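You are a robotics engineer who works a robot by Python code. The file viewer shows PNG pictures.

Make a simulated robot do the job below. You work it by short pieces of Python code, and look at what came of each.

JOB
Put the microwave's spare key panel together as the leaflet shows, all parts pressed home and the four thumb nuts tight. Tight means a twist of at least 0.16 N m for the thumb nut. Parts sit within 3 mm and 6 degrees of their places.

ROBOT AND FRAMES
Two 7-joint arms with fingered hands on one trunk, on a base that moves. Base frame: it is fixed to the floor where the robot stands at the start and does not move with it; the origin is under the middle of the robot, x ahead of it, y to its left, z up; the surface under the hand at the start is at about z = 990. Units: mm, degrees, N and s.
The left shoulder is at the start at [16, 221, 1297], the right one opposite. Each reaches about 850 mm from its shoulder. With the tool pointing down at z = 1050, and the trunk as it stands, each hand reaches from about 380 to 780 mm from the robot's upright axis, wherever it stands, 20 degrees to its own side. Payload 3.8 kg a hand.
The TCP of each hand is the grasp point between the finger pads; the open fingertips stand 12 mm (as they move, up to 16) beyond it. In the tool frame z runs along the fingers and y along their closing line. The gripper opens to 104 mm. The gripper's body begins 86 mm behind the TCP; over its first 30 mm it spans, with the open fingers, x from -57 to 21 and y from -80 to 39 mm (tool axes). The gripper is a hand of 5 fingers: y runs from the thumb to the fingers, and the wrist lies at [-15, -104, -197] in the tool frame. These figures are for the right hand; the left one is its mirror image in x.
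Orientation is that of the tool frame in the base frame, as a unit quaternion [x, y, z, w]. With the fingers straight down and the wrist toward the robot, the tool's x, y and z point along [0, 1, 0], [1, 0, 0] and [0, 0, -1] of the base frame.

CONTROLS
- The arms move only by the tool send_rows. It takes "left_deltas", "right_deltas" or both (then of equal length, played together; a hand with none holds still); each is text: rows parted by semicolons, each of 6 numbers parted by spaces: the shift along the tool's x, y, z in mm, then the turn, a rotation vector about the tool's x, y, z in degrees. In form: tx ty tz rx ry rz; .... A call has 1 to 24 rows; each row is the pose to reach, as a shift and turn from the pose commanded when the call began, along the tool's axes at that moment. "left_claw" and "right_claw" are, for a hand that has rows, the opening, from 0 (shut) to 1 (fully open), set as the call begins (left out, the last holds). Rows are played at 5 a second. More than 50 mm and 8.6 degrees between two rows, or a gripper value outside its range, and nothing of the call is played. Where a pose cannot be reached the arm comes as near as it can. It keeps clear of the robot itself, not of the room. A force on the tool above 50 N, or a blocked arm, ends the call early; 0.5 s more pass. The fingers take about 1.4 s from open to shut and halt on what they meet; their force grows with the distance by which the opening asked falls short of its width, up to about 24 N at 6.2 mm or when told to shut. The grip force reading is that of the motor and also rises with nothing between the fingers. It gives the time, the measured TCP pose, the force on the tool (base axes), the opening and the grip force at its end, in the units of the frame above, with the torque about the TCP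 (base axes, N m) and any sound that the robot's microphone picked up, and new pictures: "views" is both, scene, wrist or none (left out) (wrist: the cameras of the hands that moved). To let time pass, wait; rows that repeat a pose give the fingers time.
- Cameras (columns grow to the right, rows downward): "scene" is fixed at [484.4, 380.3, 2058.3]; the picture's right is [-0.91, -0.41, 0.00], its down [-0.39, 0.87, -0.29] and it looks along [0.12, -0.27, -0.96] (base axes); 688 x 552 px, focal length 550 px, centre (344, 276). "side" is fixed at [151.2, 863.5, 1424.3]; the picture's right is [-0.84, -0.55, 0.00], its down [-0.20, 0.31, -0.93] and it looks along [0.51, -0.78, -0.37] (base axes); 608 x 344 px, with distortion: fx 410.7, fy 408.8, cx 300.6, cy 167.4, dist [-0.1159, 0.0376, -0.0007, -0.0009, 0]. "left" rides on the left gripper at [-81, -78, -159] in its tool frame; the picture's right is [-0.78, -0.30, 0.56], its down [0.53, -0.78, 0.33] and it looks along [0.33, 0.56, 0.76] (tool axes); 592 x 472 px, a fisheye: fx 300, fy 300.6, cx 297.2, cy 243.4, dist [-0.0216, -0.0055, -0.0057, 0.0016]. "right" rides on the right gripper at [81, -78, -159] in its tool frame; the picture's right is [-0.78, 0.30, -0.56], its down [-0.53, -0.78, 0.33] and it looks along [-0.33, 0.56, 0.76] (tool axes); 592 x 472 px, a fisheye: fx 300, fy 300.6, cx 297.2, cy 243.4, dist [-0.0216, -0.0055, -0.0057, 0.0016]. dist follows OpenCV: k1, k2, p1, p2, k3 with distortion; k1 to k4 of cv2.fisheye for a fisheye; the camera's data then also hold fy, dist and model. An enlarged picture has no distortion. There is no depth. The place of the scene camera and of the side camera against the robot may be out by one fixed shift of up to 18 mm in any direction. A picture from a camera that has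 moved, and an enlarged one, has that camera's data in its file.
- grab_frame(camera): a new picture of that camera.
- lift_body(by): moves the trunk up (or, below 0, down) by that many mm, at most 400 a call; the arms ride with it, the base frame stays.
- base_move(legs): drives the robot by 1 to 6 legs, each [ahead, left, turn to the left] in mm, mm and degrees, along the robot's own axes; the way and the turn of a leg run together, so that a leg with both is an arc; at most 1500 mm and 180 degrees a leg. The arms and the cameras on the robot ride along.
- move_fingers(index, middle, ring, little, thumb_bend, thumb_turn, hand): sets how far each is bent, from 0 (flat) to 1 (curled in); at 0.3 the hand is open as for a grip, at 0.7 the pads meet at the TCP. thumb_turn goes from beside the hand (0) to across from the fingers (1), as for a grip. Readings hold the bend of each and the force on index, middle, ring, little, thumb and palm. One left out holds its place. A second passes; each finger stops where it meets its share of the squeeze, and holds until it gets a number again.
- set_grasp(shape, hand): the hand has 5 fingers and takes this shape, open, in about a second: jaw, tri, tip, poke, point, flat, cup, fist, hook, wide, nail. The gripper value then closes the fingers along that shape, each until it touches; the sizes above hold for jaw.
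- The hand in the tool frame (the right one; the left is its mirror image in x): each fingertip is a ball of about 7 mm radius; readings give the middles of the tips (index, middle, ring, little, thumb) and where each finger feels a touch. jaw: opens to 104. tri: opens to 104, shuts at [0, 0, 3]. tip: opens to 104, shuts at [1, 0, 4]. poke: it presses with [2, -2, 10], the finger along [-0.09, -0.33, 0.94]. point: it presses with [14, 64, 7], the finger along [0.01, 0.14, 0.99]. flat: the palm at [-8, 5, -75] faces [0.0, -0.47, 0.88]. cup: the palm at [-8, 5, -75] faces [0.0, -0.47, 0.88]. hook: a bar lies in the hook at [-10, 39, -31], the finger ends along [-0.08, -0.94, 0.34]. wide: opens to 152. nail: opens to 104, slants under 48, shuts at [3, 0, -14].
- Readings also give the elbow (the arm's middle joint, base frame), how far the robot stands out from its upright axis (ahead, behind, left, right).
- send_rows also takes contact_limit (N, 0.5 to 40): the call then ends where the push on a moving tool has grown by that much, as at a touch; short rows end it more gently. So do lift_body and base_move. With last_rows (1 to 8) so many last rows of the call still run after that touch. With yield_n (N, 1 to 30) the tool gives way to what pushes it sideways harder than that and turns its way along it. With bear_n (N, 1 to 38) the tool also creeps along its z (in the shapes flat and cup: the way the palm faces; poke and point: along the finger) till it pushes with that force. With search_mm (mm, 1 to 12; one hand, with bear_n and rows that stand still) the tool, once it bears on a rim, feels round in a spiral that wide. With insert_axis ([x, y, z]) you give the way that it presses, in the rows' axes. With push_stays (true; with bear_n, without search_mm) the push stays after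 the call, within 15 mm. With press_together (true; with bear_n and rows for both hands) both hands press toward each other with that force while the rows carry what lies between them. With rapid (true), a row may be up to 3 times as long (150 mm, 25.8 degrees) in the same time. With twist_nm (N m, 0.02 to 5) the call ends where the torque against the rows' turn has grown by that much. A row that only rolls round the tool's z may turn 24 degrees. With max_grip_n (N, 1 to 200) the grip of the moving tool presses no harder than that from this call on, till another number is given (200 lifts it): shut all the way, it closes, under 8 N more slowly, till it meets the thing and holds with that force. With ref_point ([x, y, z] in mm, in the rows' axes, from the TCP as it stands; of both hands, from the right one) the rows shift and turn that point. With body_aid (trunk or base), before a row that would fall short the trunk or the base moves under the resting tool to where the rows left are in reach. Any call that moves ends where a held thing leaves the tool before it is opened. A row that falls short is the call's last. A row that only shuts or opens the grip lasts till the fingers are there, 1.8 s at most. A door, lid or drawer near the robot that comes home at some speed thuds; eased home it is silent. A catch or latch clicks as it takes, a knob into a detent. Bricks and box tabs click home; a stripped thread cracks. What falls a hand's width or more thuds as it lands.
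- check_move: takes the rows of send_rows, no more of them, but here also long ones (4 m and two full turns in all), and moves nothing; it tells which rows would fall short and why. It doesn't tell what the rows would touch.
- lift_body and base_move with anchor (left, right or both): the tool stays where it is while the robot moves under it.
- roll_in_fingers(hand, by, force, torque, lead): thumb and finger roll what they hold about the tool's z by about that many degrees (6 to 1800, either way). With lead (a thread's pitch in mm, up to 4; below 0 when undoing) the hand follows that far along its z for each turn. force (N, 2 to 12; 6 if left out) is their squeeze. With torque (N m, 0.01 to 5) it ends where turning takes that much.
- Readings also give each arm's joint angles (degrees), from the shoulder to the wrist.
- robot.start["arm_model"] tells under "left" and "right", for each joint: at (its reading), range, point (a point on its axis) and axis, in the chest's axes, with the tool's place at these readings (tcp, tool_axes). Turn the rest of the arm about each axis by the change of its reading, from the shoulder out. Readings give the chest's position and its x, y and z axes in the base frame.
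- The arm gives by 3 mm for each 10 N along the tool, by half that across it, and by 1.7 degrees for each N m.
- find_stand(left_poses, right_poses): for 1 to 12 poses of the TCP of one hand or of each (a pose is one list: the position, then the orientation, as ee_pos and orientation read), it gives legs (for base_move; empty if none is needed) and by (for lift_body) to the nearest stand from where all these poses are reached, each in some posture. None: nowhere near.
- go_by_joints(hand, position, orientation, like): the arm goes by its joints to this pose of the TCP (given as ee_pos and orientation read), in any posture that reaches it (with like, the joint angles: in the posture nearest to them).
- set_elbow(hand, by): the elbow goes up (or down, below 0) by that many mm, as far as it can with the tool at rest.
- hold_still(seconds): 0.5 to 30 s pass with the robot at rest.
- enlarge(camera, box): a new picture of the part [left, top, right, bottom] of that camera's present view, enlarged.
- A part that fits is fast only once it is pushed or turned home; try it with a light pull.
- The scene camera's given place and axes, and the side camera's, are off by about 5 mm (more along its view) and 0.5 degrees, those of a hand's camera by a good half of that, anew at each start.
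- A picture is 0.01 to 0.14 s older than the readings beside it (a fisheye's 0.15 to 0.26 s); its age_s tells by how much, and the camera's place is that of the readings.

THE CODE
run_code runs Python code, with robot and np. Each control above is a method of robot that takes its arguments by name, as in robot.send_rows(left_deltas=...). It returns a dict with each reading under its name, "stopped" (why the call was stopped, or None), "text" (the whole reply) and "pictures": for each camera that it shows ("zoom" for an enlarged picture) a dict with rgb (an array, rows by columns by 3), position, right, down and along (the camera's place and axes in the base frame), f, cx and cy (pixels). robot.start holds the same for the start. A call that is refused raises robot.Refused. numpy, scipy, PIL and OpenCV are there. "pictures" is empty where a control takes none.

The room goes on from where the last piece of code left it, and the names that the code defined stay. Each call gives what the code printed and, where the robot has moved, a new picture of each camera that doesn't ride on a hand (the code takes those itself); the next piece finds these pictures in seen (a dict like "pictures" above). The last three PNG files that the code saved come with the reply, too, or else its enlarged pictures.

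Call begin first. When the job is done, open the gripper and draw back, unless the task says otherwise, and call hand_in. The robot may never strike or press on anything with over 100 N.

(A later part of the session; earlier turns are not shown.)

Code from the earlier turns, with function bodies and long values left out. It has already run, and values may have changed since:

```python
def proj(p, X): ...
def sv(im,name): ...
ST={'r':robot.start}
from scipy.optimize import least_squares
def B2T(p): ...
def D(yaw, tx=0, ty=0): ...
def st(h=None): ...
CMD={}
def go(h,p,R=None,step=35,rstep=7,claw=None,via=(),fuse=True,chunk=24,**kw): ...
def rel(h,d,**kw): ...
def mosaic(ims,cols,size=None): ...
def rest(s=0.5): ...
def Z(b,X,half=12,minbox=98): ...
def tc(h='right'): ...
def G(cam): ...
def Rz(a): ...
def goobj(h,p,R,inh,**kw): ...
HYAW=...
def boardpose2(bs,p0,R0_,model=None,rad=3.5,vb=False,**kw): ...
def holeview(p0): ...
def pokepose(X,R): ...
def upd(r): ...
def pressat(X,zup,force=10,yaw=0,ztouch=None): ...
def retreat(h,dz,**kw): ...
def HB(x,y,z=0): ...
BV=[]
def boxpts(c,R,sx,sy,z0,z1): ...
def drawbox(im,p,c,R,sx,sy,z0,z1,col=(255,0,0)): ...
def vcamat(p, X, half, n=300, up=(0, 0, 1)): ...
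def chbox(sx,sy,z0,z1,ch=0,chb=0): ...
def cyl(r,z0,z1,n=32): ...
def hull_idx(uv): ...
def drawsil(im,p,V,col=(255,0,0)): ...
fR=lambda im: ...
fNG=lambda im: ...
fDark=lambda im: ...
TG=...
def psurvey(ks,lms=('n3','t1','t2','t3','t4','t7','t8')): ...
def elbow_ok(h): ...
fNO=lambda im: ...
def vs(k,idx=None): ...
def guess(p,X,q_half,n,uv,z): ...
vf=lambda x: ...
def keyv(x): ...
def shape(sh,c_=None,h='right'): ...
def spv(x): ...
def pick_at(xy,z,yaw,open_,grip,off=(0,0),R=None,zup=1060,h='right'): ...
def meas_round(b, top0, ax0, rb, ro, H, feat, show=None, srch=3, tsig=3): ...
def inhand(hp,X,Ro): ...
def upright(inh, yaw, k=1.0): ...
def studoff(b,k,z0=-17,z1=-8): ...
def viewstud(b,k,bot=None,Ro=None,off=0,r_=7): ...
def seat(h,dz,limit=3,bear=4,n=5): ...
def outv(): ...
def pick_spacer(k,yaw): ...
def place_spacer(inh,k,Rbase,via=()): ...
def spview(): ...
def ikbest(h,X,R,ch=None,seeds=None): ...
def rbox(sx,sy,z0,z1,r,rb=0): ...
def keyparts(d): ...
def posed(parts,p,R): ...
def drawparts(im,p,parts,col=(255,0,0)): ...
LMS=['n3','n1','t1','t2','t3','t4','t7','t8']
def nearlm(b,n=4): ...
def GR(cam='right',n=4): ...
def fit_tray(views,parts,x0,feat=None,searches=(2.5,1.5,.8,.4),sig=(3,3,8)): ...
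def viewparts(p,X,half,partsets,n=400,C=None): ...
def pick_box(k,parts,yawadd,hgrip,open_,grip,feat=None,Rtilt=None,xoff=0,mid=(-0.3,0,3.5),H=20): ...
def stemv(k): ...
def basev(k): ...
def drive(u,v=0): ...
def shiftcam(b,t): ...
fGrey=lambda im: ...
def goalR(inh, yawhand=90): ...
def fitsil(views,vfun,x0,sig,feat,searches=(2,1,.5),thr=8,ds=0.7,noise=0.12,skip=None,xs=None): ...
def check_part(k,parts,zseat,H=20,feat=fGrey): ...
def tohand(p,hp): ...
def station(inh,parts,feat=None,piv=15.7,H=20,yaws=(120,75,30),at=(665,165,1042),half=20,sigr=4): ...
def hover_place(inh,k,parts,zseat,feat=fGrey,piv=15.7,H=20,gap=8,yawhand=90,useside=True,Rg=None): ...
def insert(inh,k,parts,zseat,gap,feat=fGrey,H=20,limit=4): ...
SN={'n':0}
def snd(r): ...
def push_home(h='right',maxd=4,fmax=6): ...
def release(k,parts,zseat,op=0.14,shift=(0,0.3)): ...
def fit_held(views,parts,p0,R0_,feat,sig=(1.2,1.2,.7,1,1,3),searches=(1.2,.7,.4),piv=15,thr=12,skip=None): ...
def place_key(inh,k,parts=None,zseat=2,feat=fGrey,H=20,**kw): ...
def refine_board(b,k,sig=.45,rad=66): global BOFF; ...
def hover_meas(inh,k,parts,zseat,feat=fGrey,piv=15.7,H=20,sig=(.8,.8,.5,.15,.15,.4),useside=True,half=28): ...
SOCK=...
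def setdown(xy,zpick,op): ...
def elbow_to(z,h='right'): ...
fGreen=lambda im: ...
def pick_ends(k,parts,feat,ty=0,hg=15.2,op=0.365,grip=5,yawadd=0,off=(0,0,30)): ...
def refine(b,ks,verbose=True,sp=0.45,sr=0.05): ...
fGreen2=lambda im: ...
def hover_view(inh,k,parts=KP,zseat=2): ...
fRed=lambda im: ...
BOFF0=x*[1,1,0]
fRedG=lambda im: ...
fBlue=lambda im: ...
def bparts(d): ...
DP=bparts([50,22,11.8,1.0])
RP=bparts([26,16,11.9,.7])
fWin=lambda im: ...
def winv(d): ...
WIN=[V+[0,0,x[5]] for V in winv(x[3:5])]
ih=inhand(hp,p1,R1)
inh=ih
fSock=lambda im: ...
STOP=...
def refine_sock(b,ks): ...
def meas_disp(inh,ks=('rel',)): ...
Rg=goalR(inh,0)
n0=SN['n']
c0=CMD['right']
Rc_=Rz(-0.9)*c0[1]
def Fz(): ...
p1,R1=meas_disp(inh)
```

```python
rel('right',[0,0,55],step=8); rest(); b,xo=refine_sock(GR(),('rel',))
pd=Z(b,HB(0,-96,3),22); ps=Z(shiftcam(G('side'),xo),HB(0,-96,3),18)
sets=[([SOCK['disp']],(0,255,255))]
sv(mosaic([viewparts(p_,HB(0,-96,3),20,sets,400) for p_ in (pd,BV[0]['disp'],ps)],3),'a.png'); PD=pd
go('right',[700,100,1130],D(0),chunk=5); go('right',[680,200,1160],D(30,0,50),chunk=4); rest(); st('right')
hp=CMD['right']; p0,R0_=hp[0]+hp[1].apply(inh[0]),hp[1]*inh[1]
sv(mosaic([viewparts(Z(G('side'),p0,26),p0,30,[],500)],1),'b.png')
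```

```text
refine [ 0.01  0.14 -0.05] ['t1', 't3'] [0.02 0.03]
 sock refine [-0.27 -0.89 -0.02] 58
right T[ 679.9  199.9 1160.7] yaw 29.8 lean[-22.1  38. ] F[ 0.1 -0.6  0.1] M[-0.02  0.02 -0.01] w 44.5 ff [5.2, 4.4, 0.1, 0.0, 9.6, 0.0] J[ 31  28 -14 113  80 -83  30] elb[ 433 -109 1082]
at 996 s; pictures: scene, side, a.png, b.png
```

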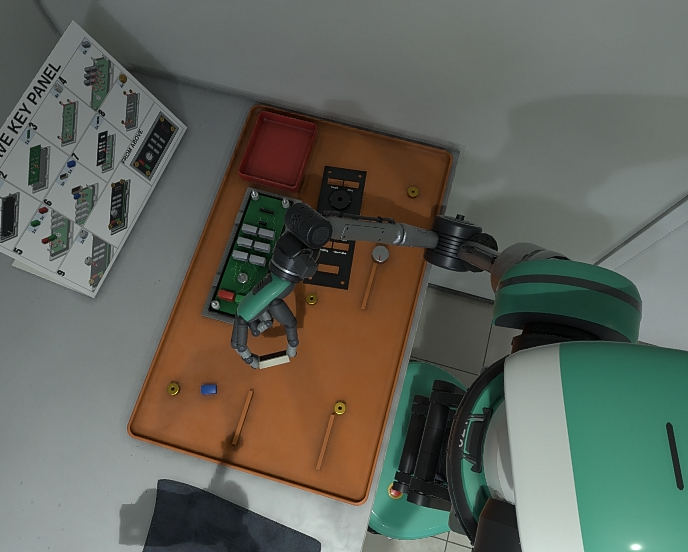

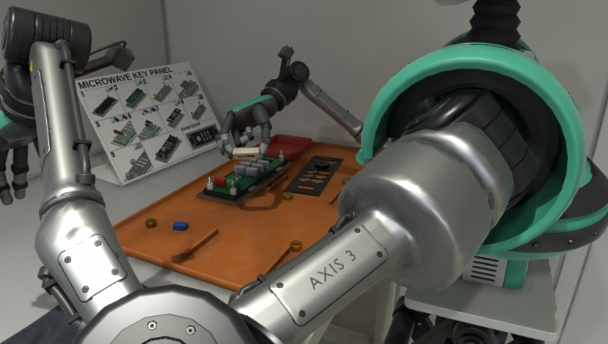

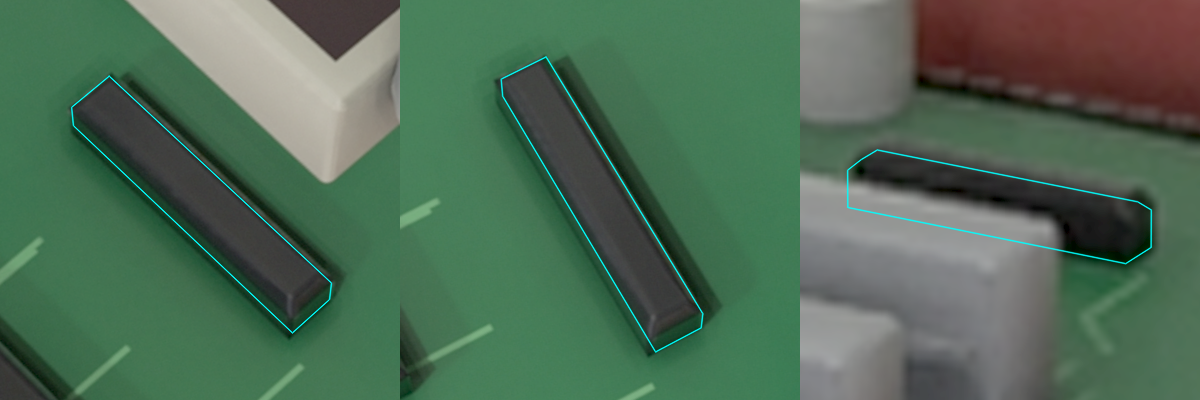

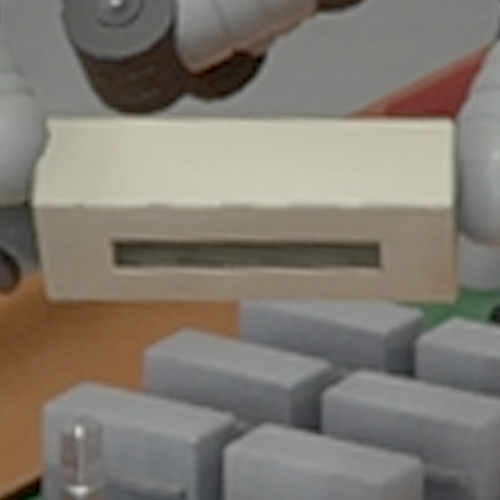

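```python
import inspect
names=['go','rel','goobj','D','sync','st','tc','rest','claw','shape','upd','elbow_to','drive','retreat','seat','push_home','pressat','G','GR','refine','Z','proj','ray','onz','tri','ortho','patch','vcamat','viewparts','mosaic','bright','sv','tiny','det_rim','det_ring','det_hole','fitsil','fit_tray','fit_held','meas_round','inhand','upright','goalR','station','pick_box','pick_ends','setdown','pick_at','place_spacer','hover_place','hover_meas','hover_view','insert','place_key','release','refine_sock','meas_disp','shiftcam','cyl','chbox','rbox','bparts','posed','HB','boardpose2','pnp','check','outv','elbow_ok','ikbest']
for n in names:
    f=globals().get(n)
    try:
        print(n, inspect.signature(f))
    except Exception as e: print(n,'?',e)
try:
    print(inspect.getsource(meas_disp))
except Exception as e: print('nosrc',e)
st('right')
print(inh)
print(SOCK, DP, RP)
print(LMS)
```

```text
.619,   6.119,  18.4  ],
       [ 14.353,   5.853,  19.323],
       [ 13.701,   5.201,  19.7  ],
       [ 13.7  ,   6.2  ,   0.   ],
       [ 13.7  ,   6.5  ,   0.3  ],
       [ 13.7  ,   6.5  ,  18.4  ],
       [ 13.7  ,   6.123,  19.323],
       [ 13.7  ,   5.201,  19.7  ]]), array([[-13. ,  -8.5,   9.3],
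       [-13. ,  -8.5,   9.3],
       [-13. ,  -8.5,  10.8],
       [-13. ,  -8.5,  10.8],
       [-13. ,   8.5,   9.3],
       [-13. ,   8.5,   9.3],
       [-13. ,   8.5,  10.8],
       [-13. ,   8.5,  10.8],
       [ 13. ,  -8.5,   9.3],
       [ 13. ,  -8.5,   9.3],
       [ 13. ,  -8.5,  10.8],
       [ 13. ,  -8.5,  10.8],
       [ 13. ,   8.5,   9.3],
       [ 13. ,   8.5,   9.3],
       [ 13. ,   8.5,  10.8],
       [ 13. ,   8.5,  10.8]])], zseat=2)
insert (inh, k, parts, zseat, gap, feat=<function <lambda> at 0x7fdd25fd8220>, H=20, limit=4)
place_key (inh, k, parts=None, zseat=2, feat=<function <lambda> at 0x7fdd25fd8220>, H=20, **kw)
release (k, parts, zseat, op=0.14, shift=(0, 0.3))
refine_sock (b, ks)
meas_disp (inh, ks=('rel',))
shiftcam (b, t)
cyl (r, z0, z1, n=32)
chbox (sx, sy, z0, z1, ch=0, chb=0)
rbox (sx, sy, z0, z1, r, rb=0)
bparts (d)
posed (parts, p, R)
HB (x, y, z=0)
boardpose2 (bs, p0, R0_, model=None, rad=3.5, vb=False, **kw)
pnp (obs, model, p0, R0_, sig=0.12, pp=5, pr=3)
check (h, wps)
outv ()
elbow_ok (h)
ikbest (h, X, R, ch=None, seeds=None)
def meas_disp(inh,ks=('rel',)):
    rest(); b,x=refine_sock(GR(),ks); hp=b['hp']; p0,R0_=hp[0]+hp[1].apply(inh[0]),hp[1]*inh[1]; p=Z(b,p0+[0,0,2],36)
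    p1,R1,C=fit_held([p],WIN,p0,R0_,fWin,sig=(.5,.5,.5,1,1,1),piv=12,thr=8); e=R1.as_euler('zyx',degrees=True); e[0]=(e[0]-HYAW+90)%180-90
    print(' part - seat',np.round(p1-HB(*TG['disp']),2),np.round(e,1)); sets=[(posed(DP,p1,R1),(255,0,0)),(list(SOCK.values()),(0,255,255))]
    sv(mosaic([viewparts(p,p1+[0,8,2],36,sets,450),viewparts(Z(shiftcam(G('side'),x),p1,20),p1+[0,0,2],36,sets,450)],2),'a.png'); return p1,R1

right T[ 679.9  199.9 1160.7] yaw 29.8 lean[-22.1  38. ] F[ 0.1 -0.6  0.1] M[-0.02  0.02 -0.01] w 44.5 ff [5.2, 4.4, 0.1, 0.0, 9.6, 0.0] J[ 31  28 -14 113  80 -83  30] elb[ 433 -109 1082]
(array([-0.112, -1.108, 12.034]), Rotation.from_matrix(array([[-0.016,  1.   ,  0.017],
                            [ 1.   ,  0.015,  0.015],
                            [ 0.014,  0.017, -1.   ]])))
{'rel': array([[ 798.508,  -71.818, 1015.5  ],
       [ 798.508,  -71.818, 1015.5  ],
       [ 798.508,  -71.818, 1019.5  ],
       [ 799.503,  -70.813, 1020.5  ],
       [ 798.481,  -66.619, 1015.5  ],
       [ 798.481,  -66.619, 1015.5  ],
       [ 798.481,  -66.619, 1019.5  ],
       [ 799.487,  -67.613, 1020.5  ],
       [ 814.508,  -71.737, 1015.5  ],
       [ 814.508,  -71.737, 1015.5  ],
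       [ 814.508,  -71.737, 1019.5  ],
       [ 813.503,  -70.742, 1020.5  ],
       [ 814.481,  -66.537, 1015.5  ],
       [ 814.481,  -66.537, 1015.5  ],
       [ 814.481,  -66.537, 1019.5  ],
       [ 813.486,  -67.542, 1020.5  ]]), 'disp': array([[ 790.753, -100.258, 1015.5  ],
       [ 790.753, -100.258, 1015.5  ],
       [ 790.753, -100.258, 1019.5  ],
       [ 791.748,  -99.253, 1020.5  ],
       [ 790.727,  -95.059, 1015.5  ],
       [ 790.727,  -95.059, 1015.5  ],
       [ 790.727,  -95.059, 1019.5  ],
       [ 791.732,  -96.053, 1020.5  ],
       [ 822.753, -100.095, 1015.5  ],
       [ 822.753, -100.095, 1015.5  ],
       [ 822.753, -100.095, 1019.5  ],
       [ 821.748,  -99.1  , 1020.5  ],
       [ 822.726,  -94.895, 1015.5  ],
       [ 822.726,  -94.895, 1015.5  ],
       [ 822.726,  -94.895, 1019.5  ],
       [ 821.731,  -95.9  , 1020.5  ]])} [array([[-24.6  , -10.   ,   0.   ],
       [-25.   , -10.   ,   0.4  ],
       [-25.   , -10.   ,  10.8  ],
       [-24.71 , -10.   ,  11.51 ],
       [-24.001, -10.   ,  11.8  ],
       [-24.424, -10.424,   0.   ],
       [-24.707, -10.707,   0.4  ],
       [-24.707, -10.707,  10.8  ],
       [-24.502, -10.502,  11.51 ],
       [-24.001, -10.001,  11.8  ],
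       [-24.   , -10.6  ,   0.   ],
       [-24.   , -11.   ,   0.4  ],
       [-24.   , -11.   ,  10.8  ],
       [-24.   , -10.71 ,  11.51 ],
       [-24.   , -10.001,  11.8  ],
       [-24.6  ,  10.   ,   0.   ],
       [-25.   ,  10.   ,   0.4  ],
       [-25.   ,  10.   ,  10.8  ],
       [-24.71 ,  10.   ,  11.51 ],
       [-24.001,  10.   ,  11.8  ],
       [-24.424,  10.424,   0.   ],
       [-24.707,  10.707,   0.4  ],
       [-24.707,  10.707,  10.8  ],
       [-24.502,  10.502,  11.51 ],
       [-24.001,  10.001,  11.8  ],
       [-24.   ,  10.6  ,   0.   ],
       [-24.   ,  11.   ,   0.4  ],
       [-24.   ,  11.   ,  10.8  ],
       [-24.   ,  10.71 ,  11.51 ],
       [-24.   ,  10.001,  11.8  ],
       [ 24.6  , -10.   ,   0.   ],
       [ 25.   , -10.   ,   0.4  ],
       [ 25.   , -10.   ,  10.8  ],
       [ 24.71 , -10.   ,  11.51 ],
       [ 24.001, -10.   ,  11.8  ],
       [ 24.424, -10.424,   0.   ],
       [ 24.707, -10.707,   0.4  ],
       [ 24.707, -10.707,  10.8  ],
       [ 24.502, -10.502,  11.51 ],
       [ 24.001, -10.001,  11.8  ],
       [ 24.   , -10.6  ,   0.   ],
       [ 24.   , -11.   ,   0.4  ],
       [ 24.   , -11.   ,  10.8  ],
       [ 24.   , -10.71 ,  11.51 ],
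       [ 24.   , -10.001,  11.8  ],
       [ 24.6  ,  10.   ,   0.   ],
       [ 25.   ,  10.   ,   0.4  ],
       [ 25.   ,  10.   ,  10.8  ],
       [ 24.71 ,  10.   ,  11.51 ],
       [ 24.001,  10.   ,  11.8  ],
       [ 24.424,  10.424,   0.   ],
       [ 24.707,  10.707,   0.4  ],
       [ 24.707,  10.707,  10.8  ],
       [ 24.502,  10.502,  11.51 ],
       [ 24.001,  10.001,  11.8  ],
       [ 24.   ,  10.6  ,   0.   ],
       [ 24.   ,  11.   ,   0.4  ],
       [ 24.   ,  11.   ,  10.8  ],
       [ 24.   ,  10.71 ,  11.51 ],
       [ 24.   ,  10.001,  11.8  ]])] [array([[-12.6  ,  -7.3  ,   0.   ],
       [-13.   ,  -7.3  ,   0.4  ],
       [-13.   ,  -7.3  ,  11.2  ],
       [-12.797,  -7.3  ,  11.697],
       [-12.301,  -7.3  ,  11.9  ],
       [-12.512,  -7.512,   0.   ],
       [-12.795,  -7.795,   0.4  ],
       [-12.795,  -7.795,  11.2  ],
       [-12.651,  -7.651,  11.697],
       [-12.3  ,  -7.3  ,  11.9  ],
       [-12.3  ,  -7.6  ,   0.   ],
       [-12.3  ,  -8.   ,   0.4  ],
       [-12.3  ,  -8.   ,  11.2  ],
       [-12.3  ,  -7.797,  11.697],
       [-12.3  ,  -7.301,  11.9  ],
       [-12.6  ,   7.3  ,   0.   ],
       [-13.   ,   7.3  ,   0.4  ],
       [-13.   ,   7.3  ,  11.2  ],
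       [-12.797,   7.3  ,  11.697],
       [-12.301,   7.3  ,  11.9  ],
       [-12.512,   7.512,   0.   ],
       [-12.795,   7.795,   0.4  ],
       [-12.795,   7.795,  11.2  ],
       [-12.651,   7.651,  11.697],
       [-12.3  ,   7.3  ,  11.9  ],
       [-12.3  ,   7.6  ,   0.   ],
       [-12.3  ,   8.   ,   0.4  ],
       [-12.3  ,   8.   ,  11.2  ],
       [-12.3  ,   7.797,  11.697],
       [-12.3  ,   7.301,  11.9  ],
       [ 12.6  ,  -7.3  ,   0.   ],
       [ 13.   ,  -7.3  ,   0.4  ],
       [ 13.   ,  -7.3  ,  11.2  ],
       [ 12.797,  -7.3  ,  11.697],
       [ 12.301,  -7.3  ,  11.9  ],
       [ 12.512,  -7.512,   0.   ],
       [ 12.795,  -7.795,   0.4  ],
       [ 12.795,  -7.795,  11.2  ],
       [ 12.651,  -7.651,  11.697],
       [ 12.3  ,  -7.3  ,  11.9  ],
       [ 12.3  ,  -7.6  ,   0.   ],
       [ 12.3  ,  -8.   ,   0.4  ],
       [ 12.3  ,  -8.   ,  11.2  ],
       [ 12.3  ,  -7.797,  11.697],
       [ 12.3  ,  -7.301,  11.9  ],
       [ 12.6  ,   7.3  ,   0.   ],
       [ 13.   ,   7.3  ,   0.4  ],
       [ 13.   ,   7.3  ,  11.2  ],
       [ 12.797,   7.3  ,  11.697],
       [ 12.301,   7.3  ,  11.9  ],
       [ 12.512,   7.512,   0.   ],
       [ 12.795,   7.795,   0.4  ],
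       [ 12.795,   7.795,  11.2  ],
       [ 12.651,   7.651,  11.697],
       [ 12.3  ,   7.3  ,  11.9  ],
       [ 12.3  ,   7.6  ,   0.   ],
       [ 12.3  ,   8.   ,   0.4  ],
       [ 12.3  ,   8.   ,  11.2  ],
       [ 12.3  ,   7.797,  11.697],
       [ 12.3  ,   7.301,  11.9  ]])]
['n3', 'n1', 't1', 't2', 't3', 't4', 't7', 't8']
at 996 s; pictures: none, as the robot has not moved
```

```python
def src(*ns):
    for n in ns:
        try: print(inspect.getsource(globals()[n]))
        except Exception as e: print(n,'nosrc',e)
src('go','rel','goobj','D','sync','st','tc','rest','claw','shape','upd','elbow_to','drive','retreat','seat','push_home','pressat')
```

```text
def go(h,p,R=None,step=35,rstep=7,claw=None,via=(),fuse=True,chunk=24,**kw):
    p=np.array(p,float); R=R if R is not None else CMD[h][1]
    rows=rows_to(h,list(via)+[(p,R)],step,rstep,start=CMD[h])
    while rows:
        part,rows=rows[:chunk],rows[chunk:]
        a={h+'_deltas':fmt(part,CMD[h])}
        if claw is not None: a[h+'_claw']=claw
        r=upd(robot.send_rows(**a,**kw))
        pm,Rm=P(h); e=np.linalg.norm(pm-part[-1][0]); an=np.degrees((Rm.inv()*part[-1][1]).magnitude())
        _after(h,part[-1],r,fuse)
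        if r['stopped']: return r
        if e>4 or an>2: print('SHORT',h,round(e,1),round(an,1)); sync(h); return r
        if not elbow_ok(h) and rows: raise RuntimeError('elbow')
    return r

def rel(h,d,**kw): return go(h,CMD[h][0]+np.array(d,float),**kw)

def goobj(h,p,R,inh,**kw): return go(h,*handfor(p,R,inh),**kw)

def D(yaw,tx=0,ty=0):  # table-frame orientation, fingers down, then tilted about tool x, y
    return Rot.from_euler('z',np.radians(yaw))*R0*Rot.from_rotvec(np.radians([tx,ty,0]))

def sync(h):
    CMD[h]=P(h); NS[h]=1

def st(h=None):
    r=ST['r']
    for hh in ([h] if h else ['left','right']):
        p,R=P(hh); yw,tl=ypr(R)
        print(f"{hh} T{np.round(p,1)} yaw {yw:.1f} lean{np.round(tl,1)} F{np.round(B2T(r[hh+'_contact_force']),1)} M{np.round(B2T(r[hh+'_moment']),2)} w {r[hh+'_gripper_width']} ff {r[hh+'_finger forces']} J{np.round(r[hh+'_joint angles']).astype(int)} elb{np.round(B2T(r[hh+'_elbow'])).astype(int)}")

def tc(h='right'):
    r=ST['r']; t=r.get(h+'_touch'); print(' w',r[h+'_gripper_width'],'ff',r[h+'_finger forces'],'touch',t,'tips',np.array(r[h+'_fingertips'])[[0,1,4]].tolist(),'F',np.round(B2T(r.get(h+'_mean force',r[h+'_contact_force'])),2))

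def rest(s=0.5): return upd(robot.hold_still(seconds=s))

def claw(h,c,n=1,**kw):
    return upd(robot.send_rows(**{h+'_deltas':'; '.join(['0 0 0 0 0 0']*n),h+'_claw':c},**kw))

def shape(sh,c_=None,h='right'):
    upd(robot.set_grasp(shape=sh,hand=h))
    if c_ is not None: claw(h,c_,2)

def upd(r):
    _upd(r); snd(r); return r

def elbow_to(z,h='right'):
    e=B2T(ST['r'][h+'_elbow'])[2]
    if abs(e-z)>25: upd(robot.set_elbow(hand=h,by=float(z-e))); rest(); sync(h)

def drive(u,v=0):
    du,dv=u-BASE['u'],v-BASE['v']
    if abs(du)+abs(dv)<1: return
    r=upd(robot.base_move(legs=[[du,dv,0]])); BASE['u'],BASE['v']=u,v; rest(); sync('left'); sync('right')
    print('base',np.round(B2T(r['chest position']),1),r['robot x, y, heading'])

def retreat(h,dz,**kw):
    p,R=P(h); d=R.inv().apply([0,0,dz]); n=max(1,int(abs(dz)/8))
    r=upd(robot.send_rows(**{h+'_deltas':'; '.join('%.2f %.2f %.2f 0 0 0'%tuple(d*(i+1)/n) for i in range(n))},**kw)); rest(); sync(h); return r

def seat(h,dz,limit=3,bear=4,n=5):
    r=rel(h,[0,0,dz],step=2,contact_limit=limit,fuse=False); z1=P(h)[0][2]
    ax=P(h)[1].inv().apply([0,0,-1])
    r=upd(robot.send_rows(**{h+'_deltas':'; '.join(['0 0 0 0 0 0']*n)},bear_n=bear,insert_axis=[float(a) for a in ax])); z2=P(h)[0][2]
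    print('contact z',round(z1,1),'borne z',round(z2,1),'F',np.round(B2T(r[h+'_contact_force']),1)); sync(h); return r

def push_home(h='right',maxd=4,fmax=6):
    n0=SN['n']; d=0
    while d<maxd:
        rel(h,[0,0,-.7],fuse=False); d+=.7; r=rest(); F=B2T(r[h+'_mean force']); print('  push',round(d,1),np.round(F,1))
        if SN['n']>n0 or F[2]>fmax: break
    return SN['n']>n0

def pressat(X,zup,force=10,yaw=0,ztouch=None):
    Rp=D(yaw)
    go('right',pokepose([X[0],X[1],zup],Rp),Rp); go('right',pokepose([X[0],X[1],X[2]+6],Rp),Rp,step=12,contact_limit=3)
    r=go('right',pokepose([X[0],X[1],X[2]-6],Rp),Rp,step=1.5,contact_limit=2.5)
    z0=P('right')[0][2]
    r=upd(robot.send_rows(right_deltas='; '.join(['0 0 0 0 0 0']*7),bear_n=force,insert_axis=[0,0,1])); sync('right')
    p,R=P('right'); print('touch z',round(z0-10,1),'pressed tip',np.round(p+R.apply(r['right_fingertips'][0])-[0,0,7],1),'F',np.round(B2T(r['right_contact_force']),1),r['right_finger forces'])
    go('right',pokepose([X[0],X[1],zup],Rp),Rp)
at 996 s; pictures: none, as the robot has not moved
```

```python
rest(); b=G('right'); s=G('scene'); sd=G('side')
sv(mosaic([b['rgb'],s['rgb']],2),'a.png')
z=Z(s,HB(0,0,5),150); sv(z['rgb'],'b.png')
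print(BOFF0, TG, STOP['disp'].round(1).tolist())
print(list(BV[0].keys()), len(BV), type(PD))
```

```text
[-0.244 -1.184  0.   ] {'k1': (17.5, -43.7), 'k2': (-17.5, -43.7), 'k3': (17.5, -14.7), 'k4': (-17.5, -14.7), 'k5': (17.5, 14.25), 'k6': (-17.5, 14.25), 'red': (17.6, 99.45), 'green': (-17.4, 99.45), 'rel': (0.1, -67.7), 'disp': (0.2, -96.1), 'enc': (0.1, 56.2)} [[791.3, -100.6, 1018.7], [791.3, -100.6, 1018.7], [791.3, -100.6, 1018.7], [792.3, -99.6, 1019.7], [791.3, -94.7, 1018.7], [791.3, -94.7, 1018.7], [791.3, -94.7, 1018.7], [792.3, -95.7, 1019.7], [822.9, -100.4, 1018.7], [822.9, -100.4, 1018.7], [822.9, -100.4, 1018.7], [821.9, -99.4, 1019.7], [822.9, -94.6, 1018.7], [822.9, -94.6, 1018.7], [822.9, -94.6, 1018.7], [821.9, -95.6, 1019.7]]
['disp', 'rel', 'k1', 'k2', 'k3', 'k4', 'k5', 'k6', 'enc', 'red', 'green', 'base'] 4 <class 'dict'>
at 997 s; pictures: scene, side, a.png, b.png
```

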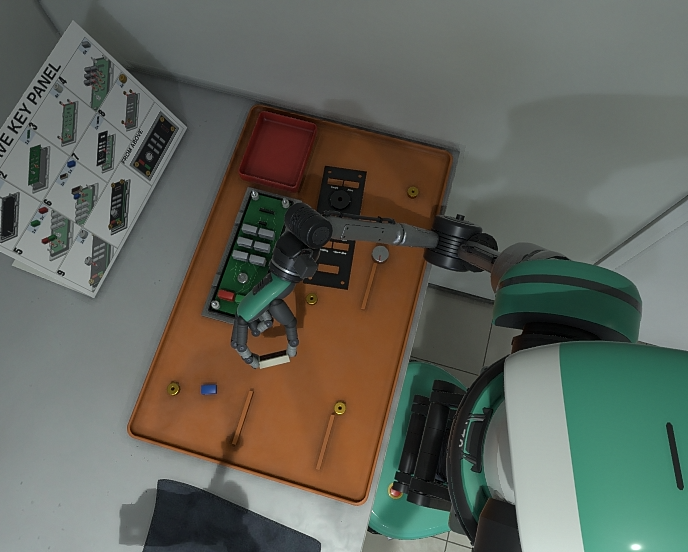

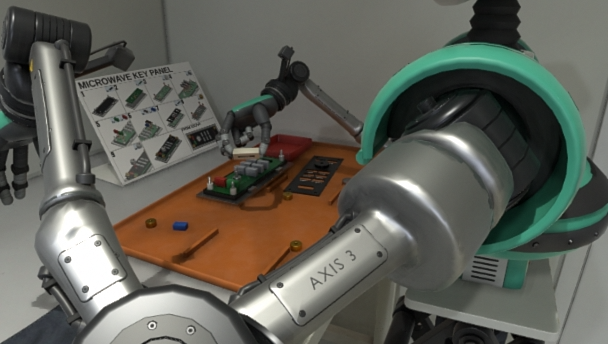

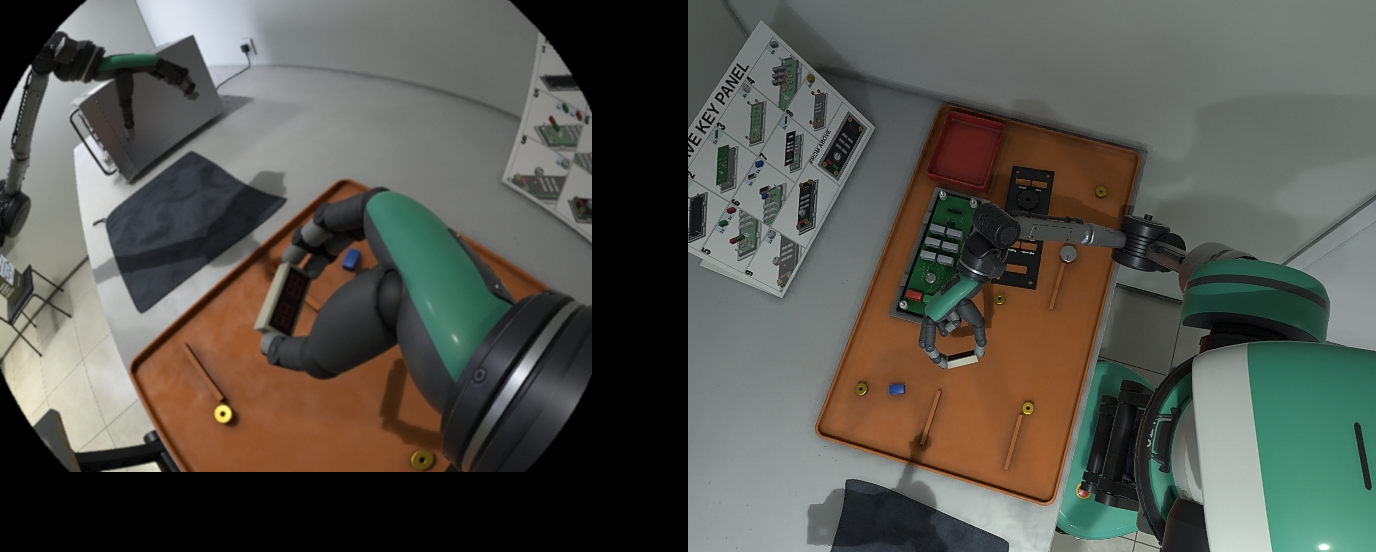

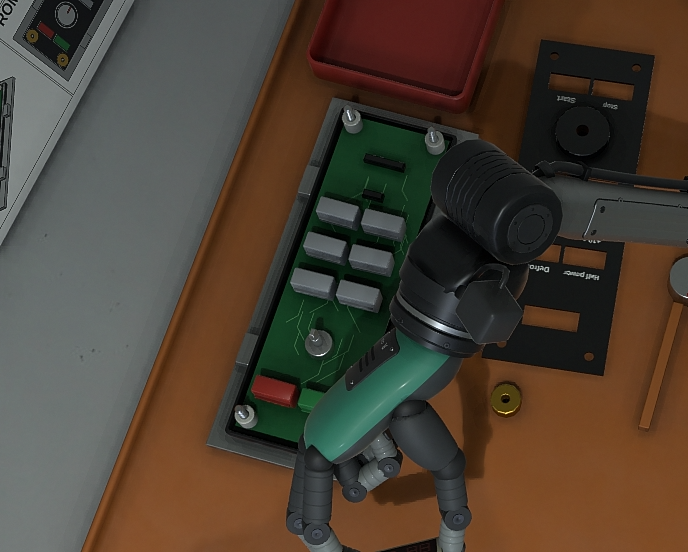

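```python
go('right',[700,100,1130],D(0),step=20,rstep=6,chunk=4); rest(); st('right'); elbow_to(1180); st('right')
Rg=goalR(inh,0); goobj('right',HB(*TG['disp'],45)+[-10,25,0],Rg,inh,step=20,chunk=4); rest(); st('right'); print(outv())
b=GR(); c0=HB(*TG['disp'],3); p=Z(b,c0,26); ps=Z(G('side'),c0,20)
sets=[(list(SOCK.values()),(0,255,255))]
sv(mosaic([viewparts(p,c0,24,[],600),viewparts(ps,c0,24,[],600)],2),'a.png')
sv(mosaic([viewparts(p,c0,24,sets,600),viewparts(ps,c0,24,sets,600)],2),'b.png')
```

```text
right T[ 699.7   98.2 1130.1] yaw 0.1 lean[ 0.2 -0.2] F[ 0.1 -0.1 -0.3] M[0.01 0.02 0.03] w 43.5 ff [4.5, 4.9, 0.1, 0.1, 9.4, 0.0] J[  46   40  -36  128   38 -105   50] elb[ 457 -155 1149]
right T[ 699.7   98.1 1130.1] yaw 0.1 lean[ 0.2 -0. ] F[ 0.   0.3 -0.1] M[ 0.04  0.01 -0.05] w 43.5 ff [4.5, 4.9, 0.0, 0.1, 9.3, 0.1] J[  53   47  -44  128   44 -100   56] elb[ 459 -177 1184]
right T[ 799.   -72.8 1073.1] yaw 0.9 lean[0.8 1. ] F[ 0.9  0.4 -0.4] M[0.05 0.   0.01] w 43.4 ff [4.9, 4.9, 0.0, 0.1, 9.7, 0.0] J[ 43  61 -35 104  54 -71  30] elb[ 399 -227 1193]
-303
refine [-0.14  0.55 -0.55] ['t1', 't3', 'n1'] [0.08 0.03 0.07]
at 1006 s; pictures: scene, side, a.png, b.png
```

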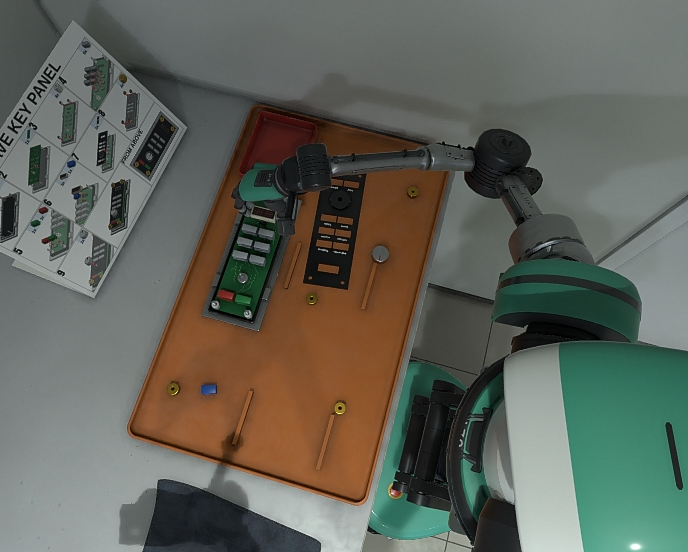

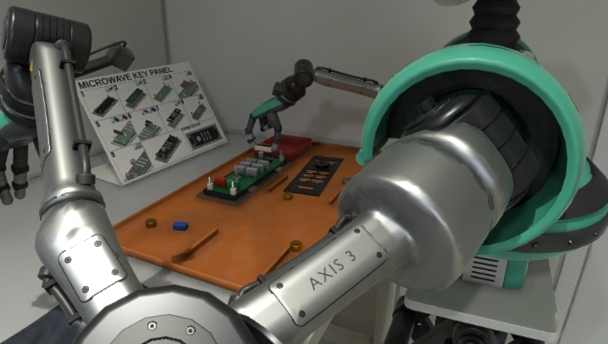

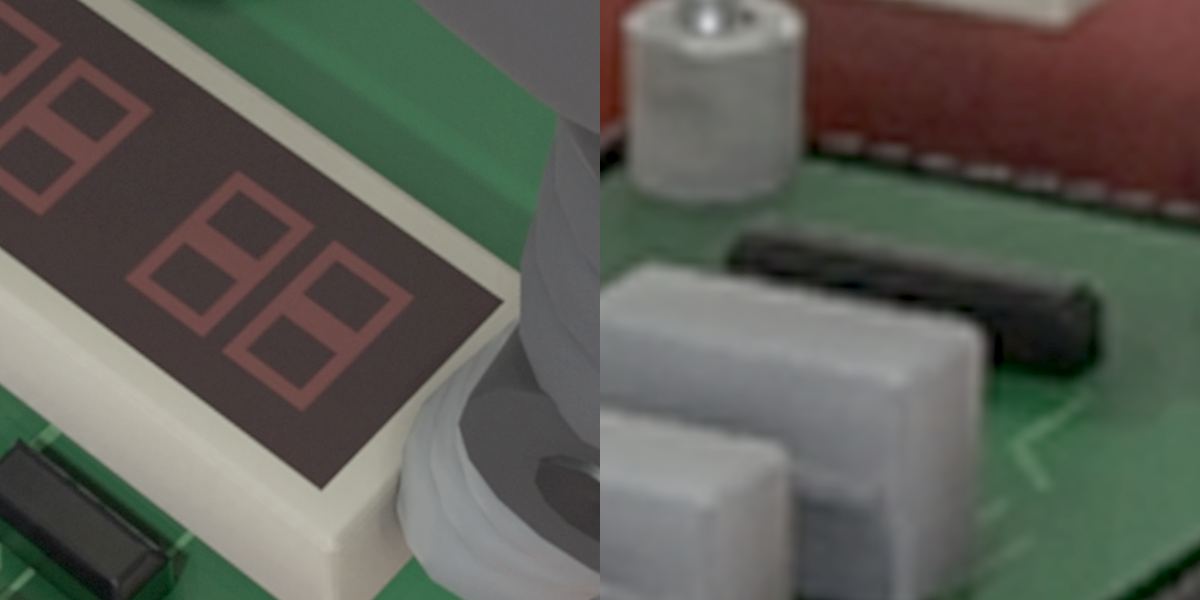

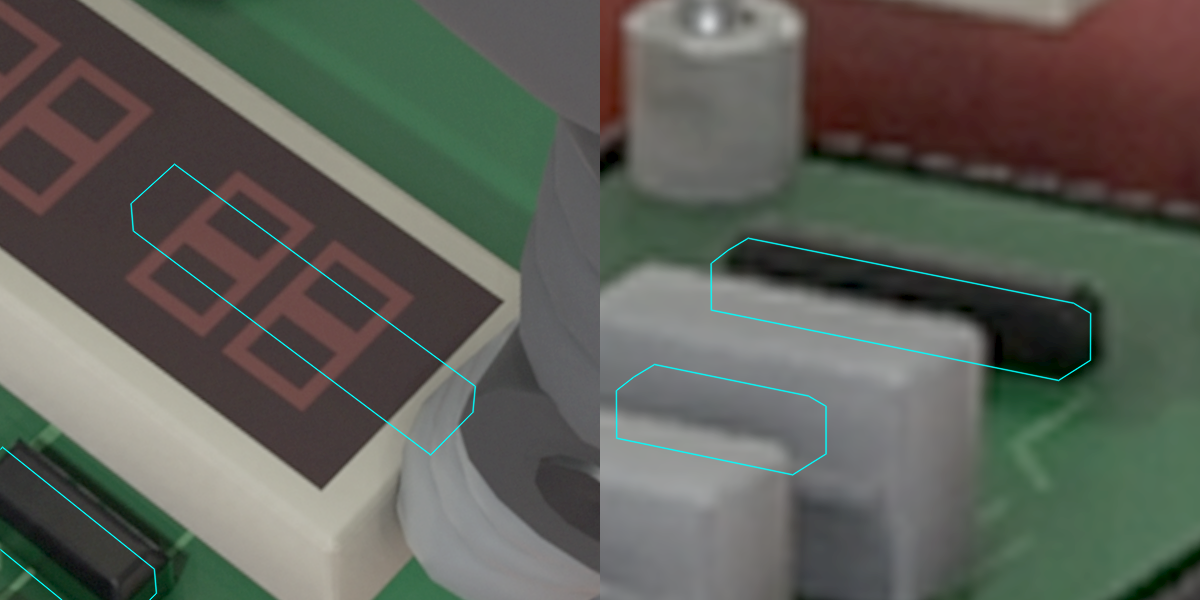

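```python
VS=[]
c0=HB(*TG['disp'],3)+BOFF0
for yw,off in [(0,[22,-5,62]),(45,[25,15,62]),(-30,[10,-8,66])]:
    go('right',c0+off,D(yw),step=15,rstep=6,chunk=3); rest(); st('right'); print(outv())
    b=GR(); VS.append(dict(b=b,disp=Z(b,c0,24),rel=Z(b,HB(*TG['rel'],3)+BOFF0,16)))
sv(mosaic([viewparts(v['disp'],c0,22,[],500) for v in VS]+[viewparts(v['rel'],HB(*TG['rel'],3)+BOFF0,14,[],500) for v in VS],3),'a.png')
```

```text
right T[ 829.6 -103.  1081.4] yaw 0.2 lean[0.1 0.2] F[ 0.7 -0.4  0.6] M[-0.03 -0.01  0.02] w 43.4 ff [4.7, 4.9, 0.0, 0.0, 9.8, 0.0] J[ 48  57 -36  93  55 -72  22] elb[ 420 -213 1192]
-289
refine [-0.35  0.2   0.07] ['t1'] [0.04]
right T[ 831.8  -81.5 1080.4] yaw 44.9 lean[-0.1  0.1] F[ 0.1 -1.2 -0.4] M[-0.05 -0.    0.02] w 43.4 ff [4.8, 4.8, 0.0, 0.0, 9.8, 0.0] J[ 54  50 -35  75  82 -76 -35] elb[ 449 -194 1196]
-263
refine [-0.49 -0.06  0.11] ['t2'] [0.04]
right T[ 815.7 -106.4 1085.3] yaw -29.9 lean[ 0.3 -0. ] F[-0.6  0.3 -0.8] M[ 0.02 -0.01  0.  ] w 43.3 ff [5.0, 4.9, 0.0, 0.0, 10.0, 0.0] J[ 50  54 -39  99  37 -88  56] elb[ 433 -202 1189]
-283
refine [-0.69  0.39 -0.12] ['t7', 't8'] [0.1  0.06]
at 1016 s; pictures: scene, side, a.png
```

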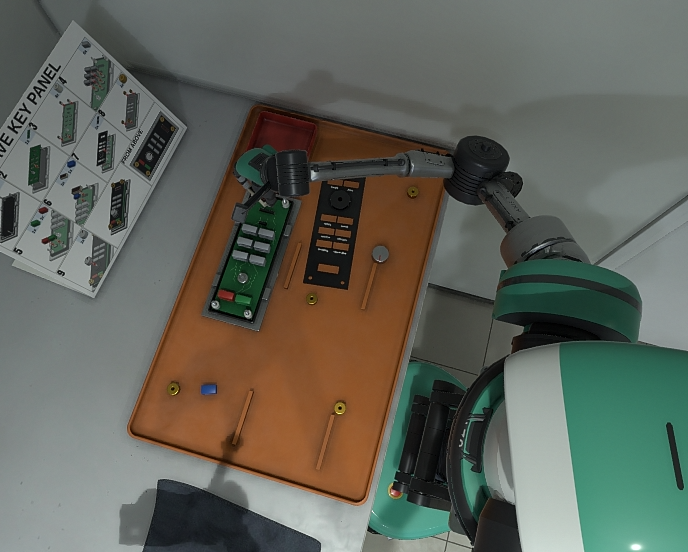

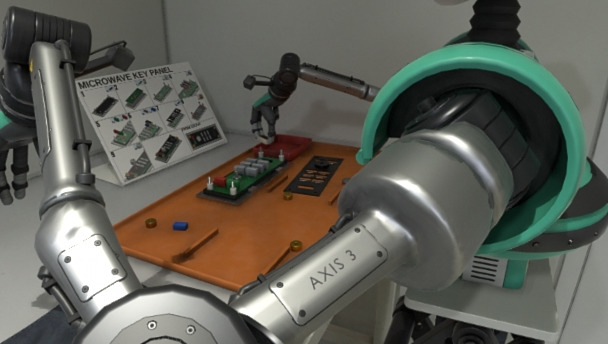

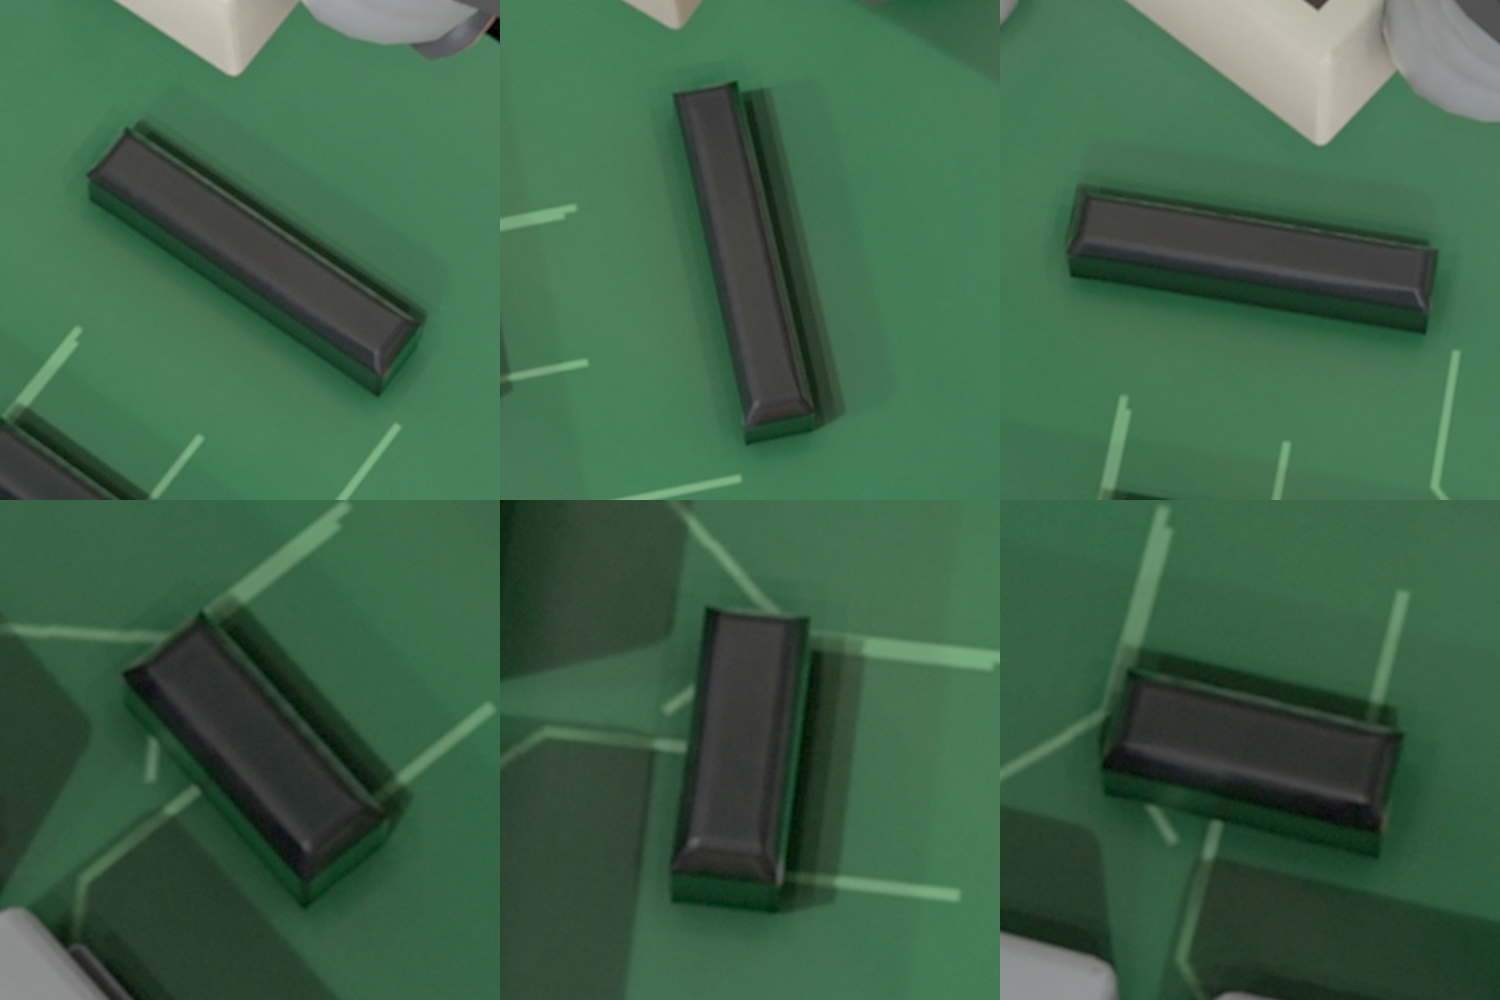

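```python
cr=HB(*TG['rel'],3)+BOFF0
Q=[vcamat(v['disp'],c0,22,500) for v in VS]; QR=[vcamat(v['rel'],cr,14,500) for v in VS]
# (view, su, sv, level, px, py) level 0 base, 1 shoulder, 2 top
OD=[(0,1,1,1,88,176),(0,1,-1,1,128,128),(0,-1,-1,1,425,320),(0,-1,1,1,380,375),(0,-1,1,0,380,395),(0,1,1,0,89,195),(0,-1,1,2,375,353),
(1,1,1,1,175,94),(1,1,-1,1,237,82),(1,-1,-1,1,314,413),(1,-1,1,1,244,424),(1,-1,1,0,246,444),(1,-1,-1,0,313,432),(1,-1,1,2,256,402),(1,-1,-1,2,302,397),
(2,1,1,1,67,252),(2,1,-1,1,77,186),(2,-1,-1,1,438,250),(2,-1,1,1,428,307),(2,-1,1,0,425,333),(2,1,1,0,70,275),(2,-1,1,2,416,288),(2,1,1,2,80,234)]
OR=[(0,1,1,1,123,175),(0,1,-1,1,204,112),(0,-1,-1,1,389,316),(0,-1,1,1,305,381),(0,-1,1,0,305,407),(0,1,1,0,124,203),
(1,1,1,1,207,107),(1,1,-1,1,309,118),(1,-1,-1,1,281,381),(1,-1,1,1,171,372),(1,-1,1,0,171,401),(1,-1,-1,0,278,411),(1,-1,1,2,191,340),(1,-1,-1,2,268,346),
(2,1,1,1,102,264),(2,1,-1,1,129,171),(2,-1,-1,1,404,233),(2,-1,1,1,384,329),(2,-1,1,0,379,357),(2,1,1,0,104,293),(2,-1,1,2,369,298),(2,1,1,2,124,243)]
def fsock(x,vb=False):
    r=[]; sy,hs,ht,ch=x[6:10]; t=x[10:19].reshape(3,3)
    for O,QQ,c,sx,k in [(OD,Q,x[0:2],x[4],.088),(OR,QR,x[2:4],x[5],.056)]:
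        for v,a,b_,l,px,py in O:
            X=HB(c[0]+a*(sx/2-ch*(l==2)),c[1]+b_*(sy/2-ch*(l==2)),[0,hs,ht][l])+t[v]
            r+=list((proj(QQ[v],X)[0]-[px,py])*k/.12)
    return np.r_[r,t.ravel()/.4]
s=least_squares(fsock,np.r_[0,-97,0,-68.8,32,16,5.5,4,6,1,np.zeros(9)]); print(np.round(s.x[:10],2),np.round(s.x[10:].reshape(3,3),2),np.round(np.abs(s.fun).mean()*.12,2))
print(np.round(s.fun[:-9]*.12,1))
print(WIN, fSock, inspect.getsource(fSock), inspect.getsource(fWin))
```

```text
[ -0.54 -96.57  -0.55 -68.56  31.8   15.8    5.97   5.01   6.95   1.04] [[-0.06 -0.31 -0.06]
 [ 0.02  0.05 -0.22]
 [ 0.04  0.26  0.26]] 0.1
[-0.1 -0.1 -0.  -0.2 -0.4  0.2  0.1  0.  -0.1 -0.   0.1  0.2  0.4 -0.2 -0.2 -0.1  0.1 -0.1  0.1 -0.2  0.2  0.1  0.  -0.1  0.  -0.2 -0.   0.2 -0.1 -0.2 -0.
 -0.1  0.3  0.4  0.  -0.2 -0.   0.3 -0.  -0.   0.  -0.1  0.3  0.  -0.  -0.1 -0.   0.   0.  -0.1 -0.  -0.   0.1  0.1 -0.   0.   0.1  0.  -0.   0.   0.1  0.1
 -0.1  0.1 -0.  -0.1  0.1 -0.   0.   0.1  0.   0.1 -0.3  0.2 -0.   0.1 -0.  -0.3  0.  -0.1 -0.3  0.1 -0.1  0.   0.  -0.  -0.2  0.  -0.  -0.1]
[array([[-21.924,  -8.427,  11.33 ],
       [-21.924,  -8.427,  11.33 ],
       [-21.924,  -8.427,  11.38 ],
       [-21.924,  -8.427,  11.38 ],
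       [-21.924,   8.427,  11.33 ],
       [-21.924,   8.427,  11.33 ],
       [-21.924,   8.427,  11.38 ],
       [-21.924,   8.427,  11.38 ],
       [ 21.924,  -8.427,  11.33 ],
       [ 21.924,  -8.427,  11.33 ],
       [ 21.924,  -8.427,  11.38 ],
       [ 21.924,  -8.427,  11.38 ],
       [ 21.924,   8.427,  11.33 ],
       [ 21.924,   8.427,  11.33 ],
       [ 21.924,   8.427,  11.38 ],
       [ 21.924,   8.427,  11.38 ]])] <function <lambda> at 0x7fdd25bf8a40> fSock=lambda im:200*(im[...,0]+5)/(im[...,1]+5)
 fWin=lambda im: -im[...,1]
at 1016 s; pictures: none, as the robot has not moved
```

```python
TG['disp']=(-0.54-BOFF0[0],-96.57-BOFF0[1]); TG['rel']=(-0.55-BOFF0[0],-68.56-BOFF0[1])
def frus(sx,sy,lv): return np.array([[a*(sx/2-i),b_*(sy/2-i),z] for z,i in lv for a in(-1,1) for b_ in(-1,1)],float)
for k,sx in [('disp',31.8),('rel',15.8)]:
    SOCK[k]=HB(*TG[k])+Rz(HYAW).apply(frus(sx,5.95,[(0,0),(5,0),(6.95,1.04)])); STOP[k]=HB(*TG[k])+Rz(HYAW).apply(frus(sx,5.95,[(5,0),(6.95,1.04)]))
for v in VS:
    b,x=refine_sock(v['b'],('rel',)) if False else (None,None)
Rg=goalR(inh,0); goobj('right',HB(*TG['disp'],45)+BOFF0,Rg,inh,step=12,rstep=6,chunk=4); goobj('right',HB(*TG['disp'],11)+BOFF0,Rg,inh,step=6,contact_limit=3); st('right'); tc()
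p1,R1=meas_disp(inh)
```

```text
right T[ 806.5  -98.7 1038. ] yaw 1.2 lean[0.7 1.1] F[ 1.1  0.6 -0.9] M[0.   0.01 0.  ] w 43.3 ff [5.1, 5.2, 0.0, 0.0, 10.2, 0.1] J[ 41  62 -37  98  55 -64  26] elb[ 392 -230 1196]
 w 43.3 ff [5.1, 5.2, 0.0, 0.0, 10.2, 0.1] touch [[8.2, 24.5, 4.5], [-7.3, 24.5, 3.8], None, None, [0.0, -25.4, 3.2]] tips [[9.1, 29.4, 3.7], [-7.9, 29.5, 4.2], [-0.1, -31.1, 2.8]] F [ 1.09  0.55 -0.9 ]
refine [-0.02 -0.01  0.01] ['t1'] [0.]
 sock refine [-0.19 -1.2  -0.08] 38
 held fit [ 0.03  0.43 -0.49  2.14 -0.53  1.76] 0.01 163
 part - seat [-0.41  0.6  10.38] [ 1.8 -0.4  2.2]
at 1021 s; pictures: scene, side, a.png
```

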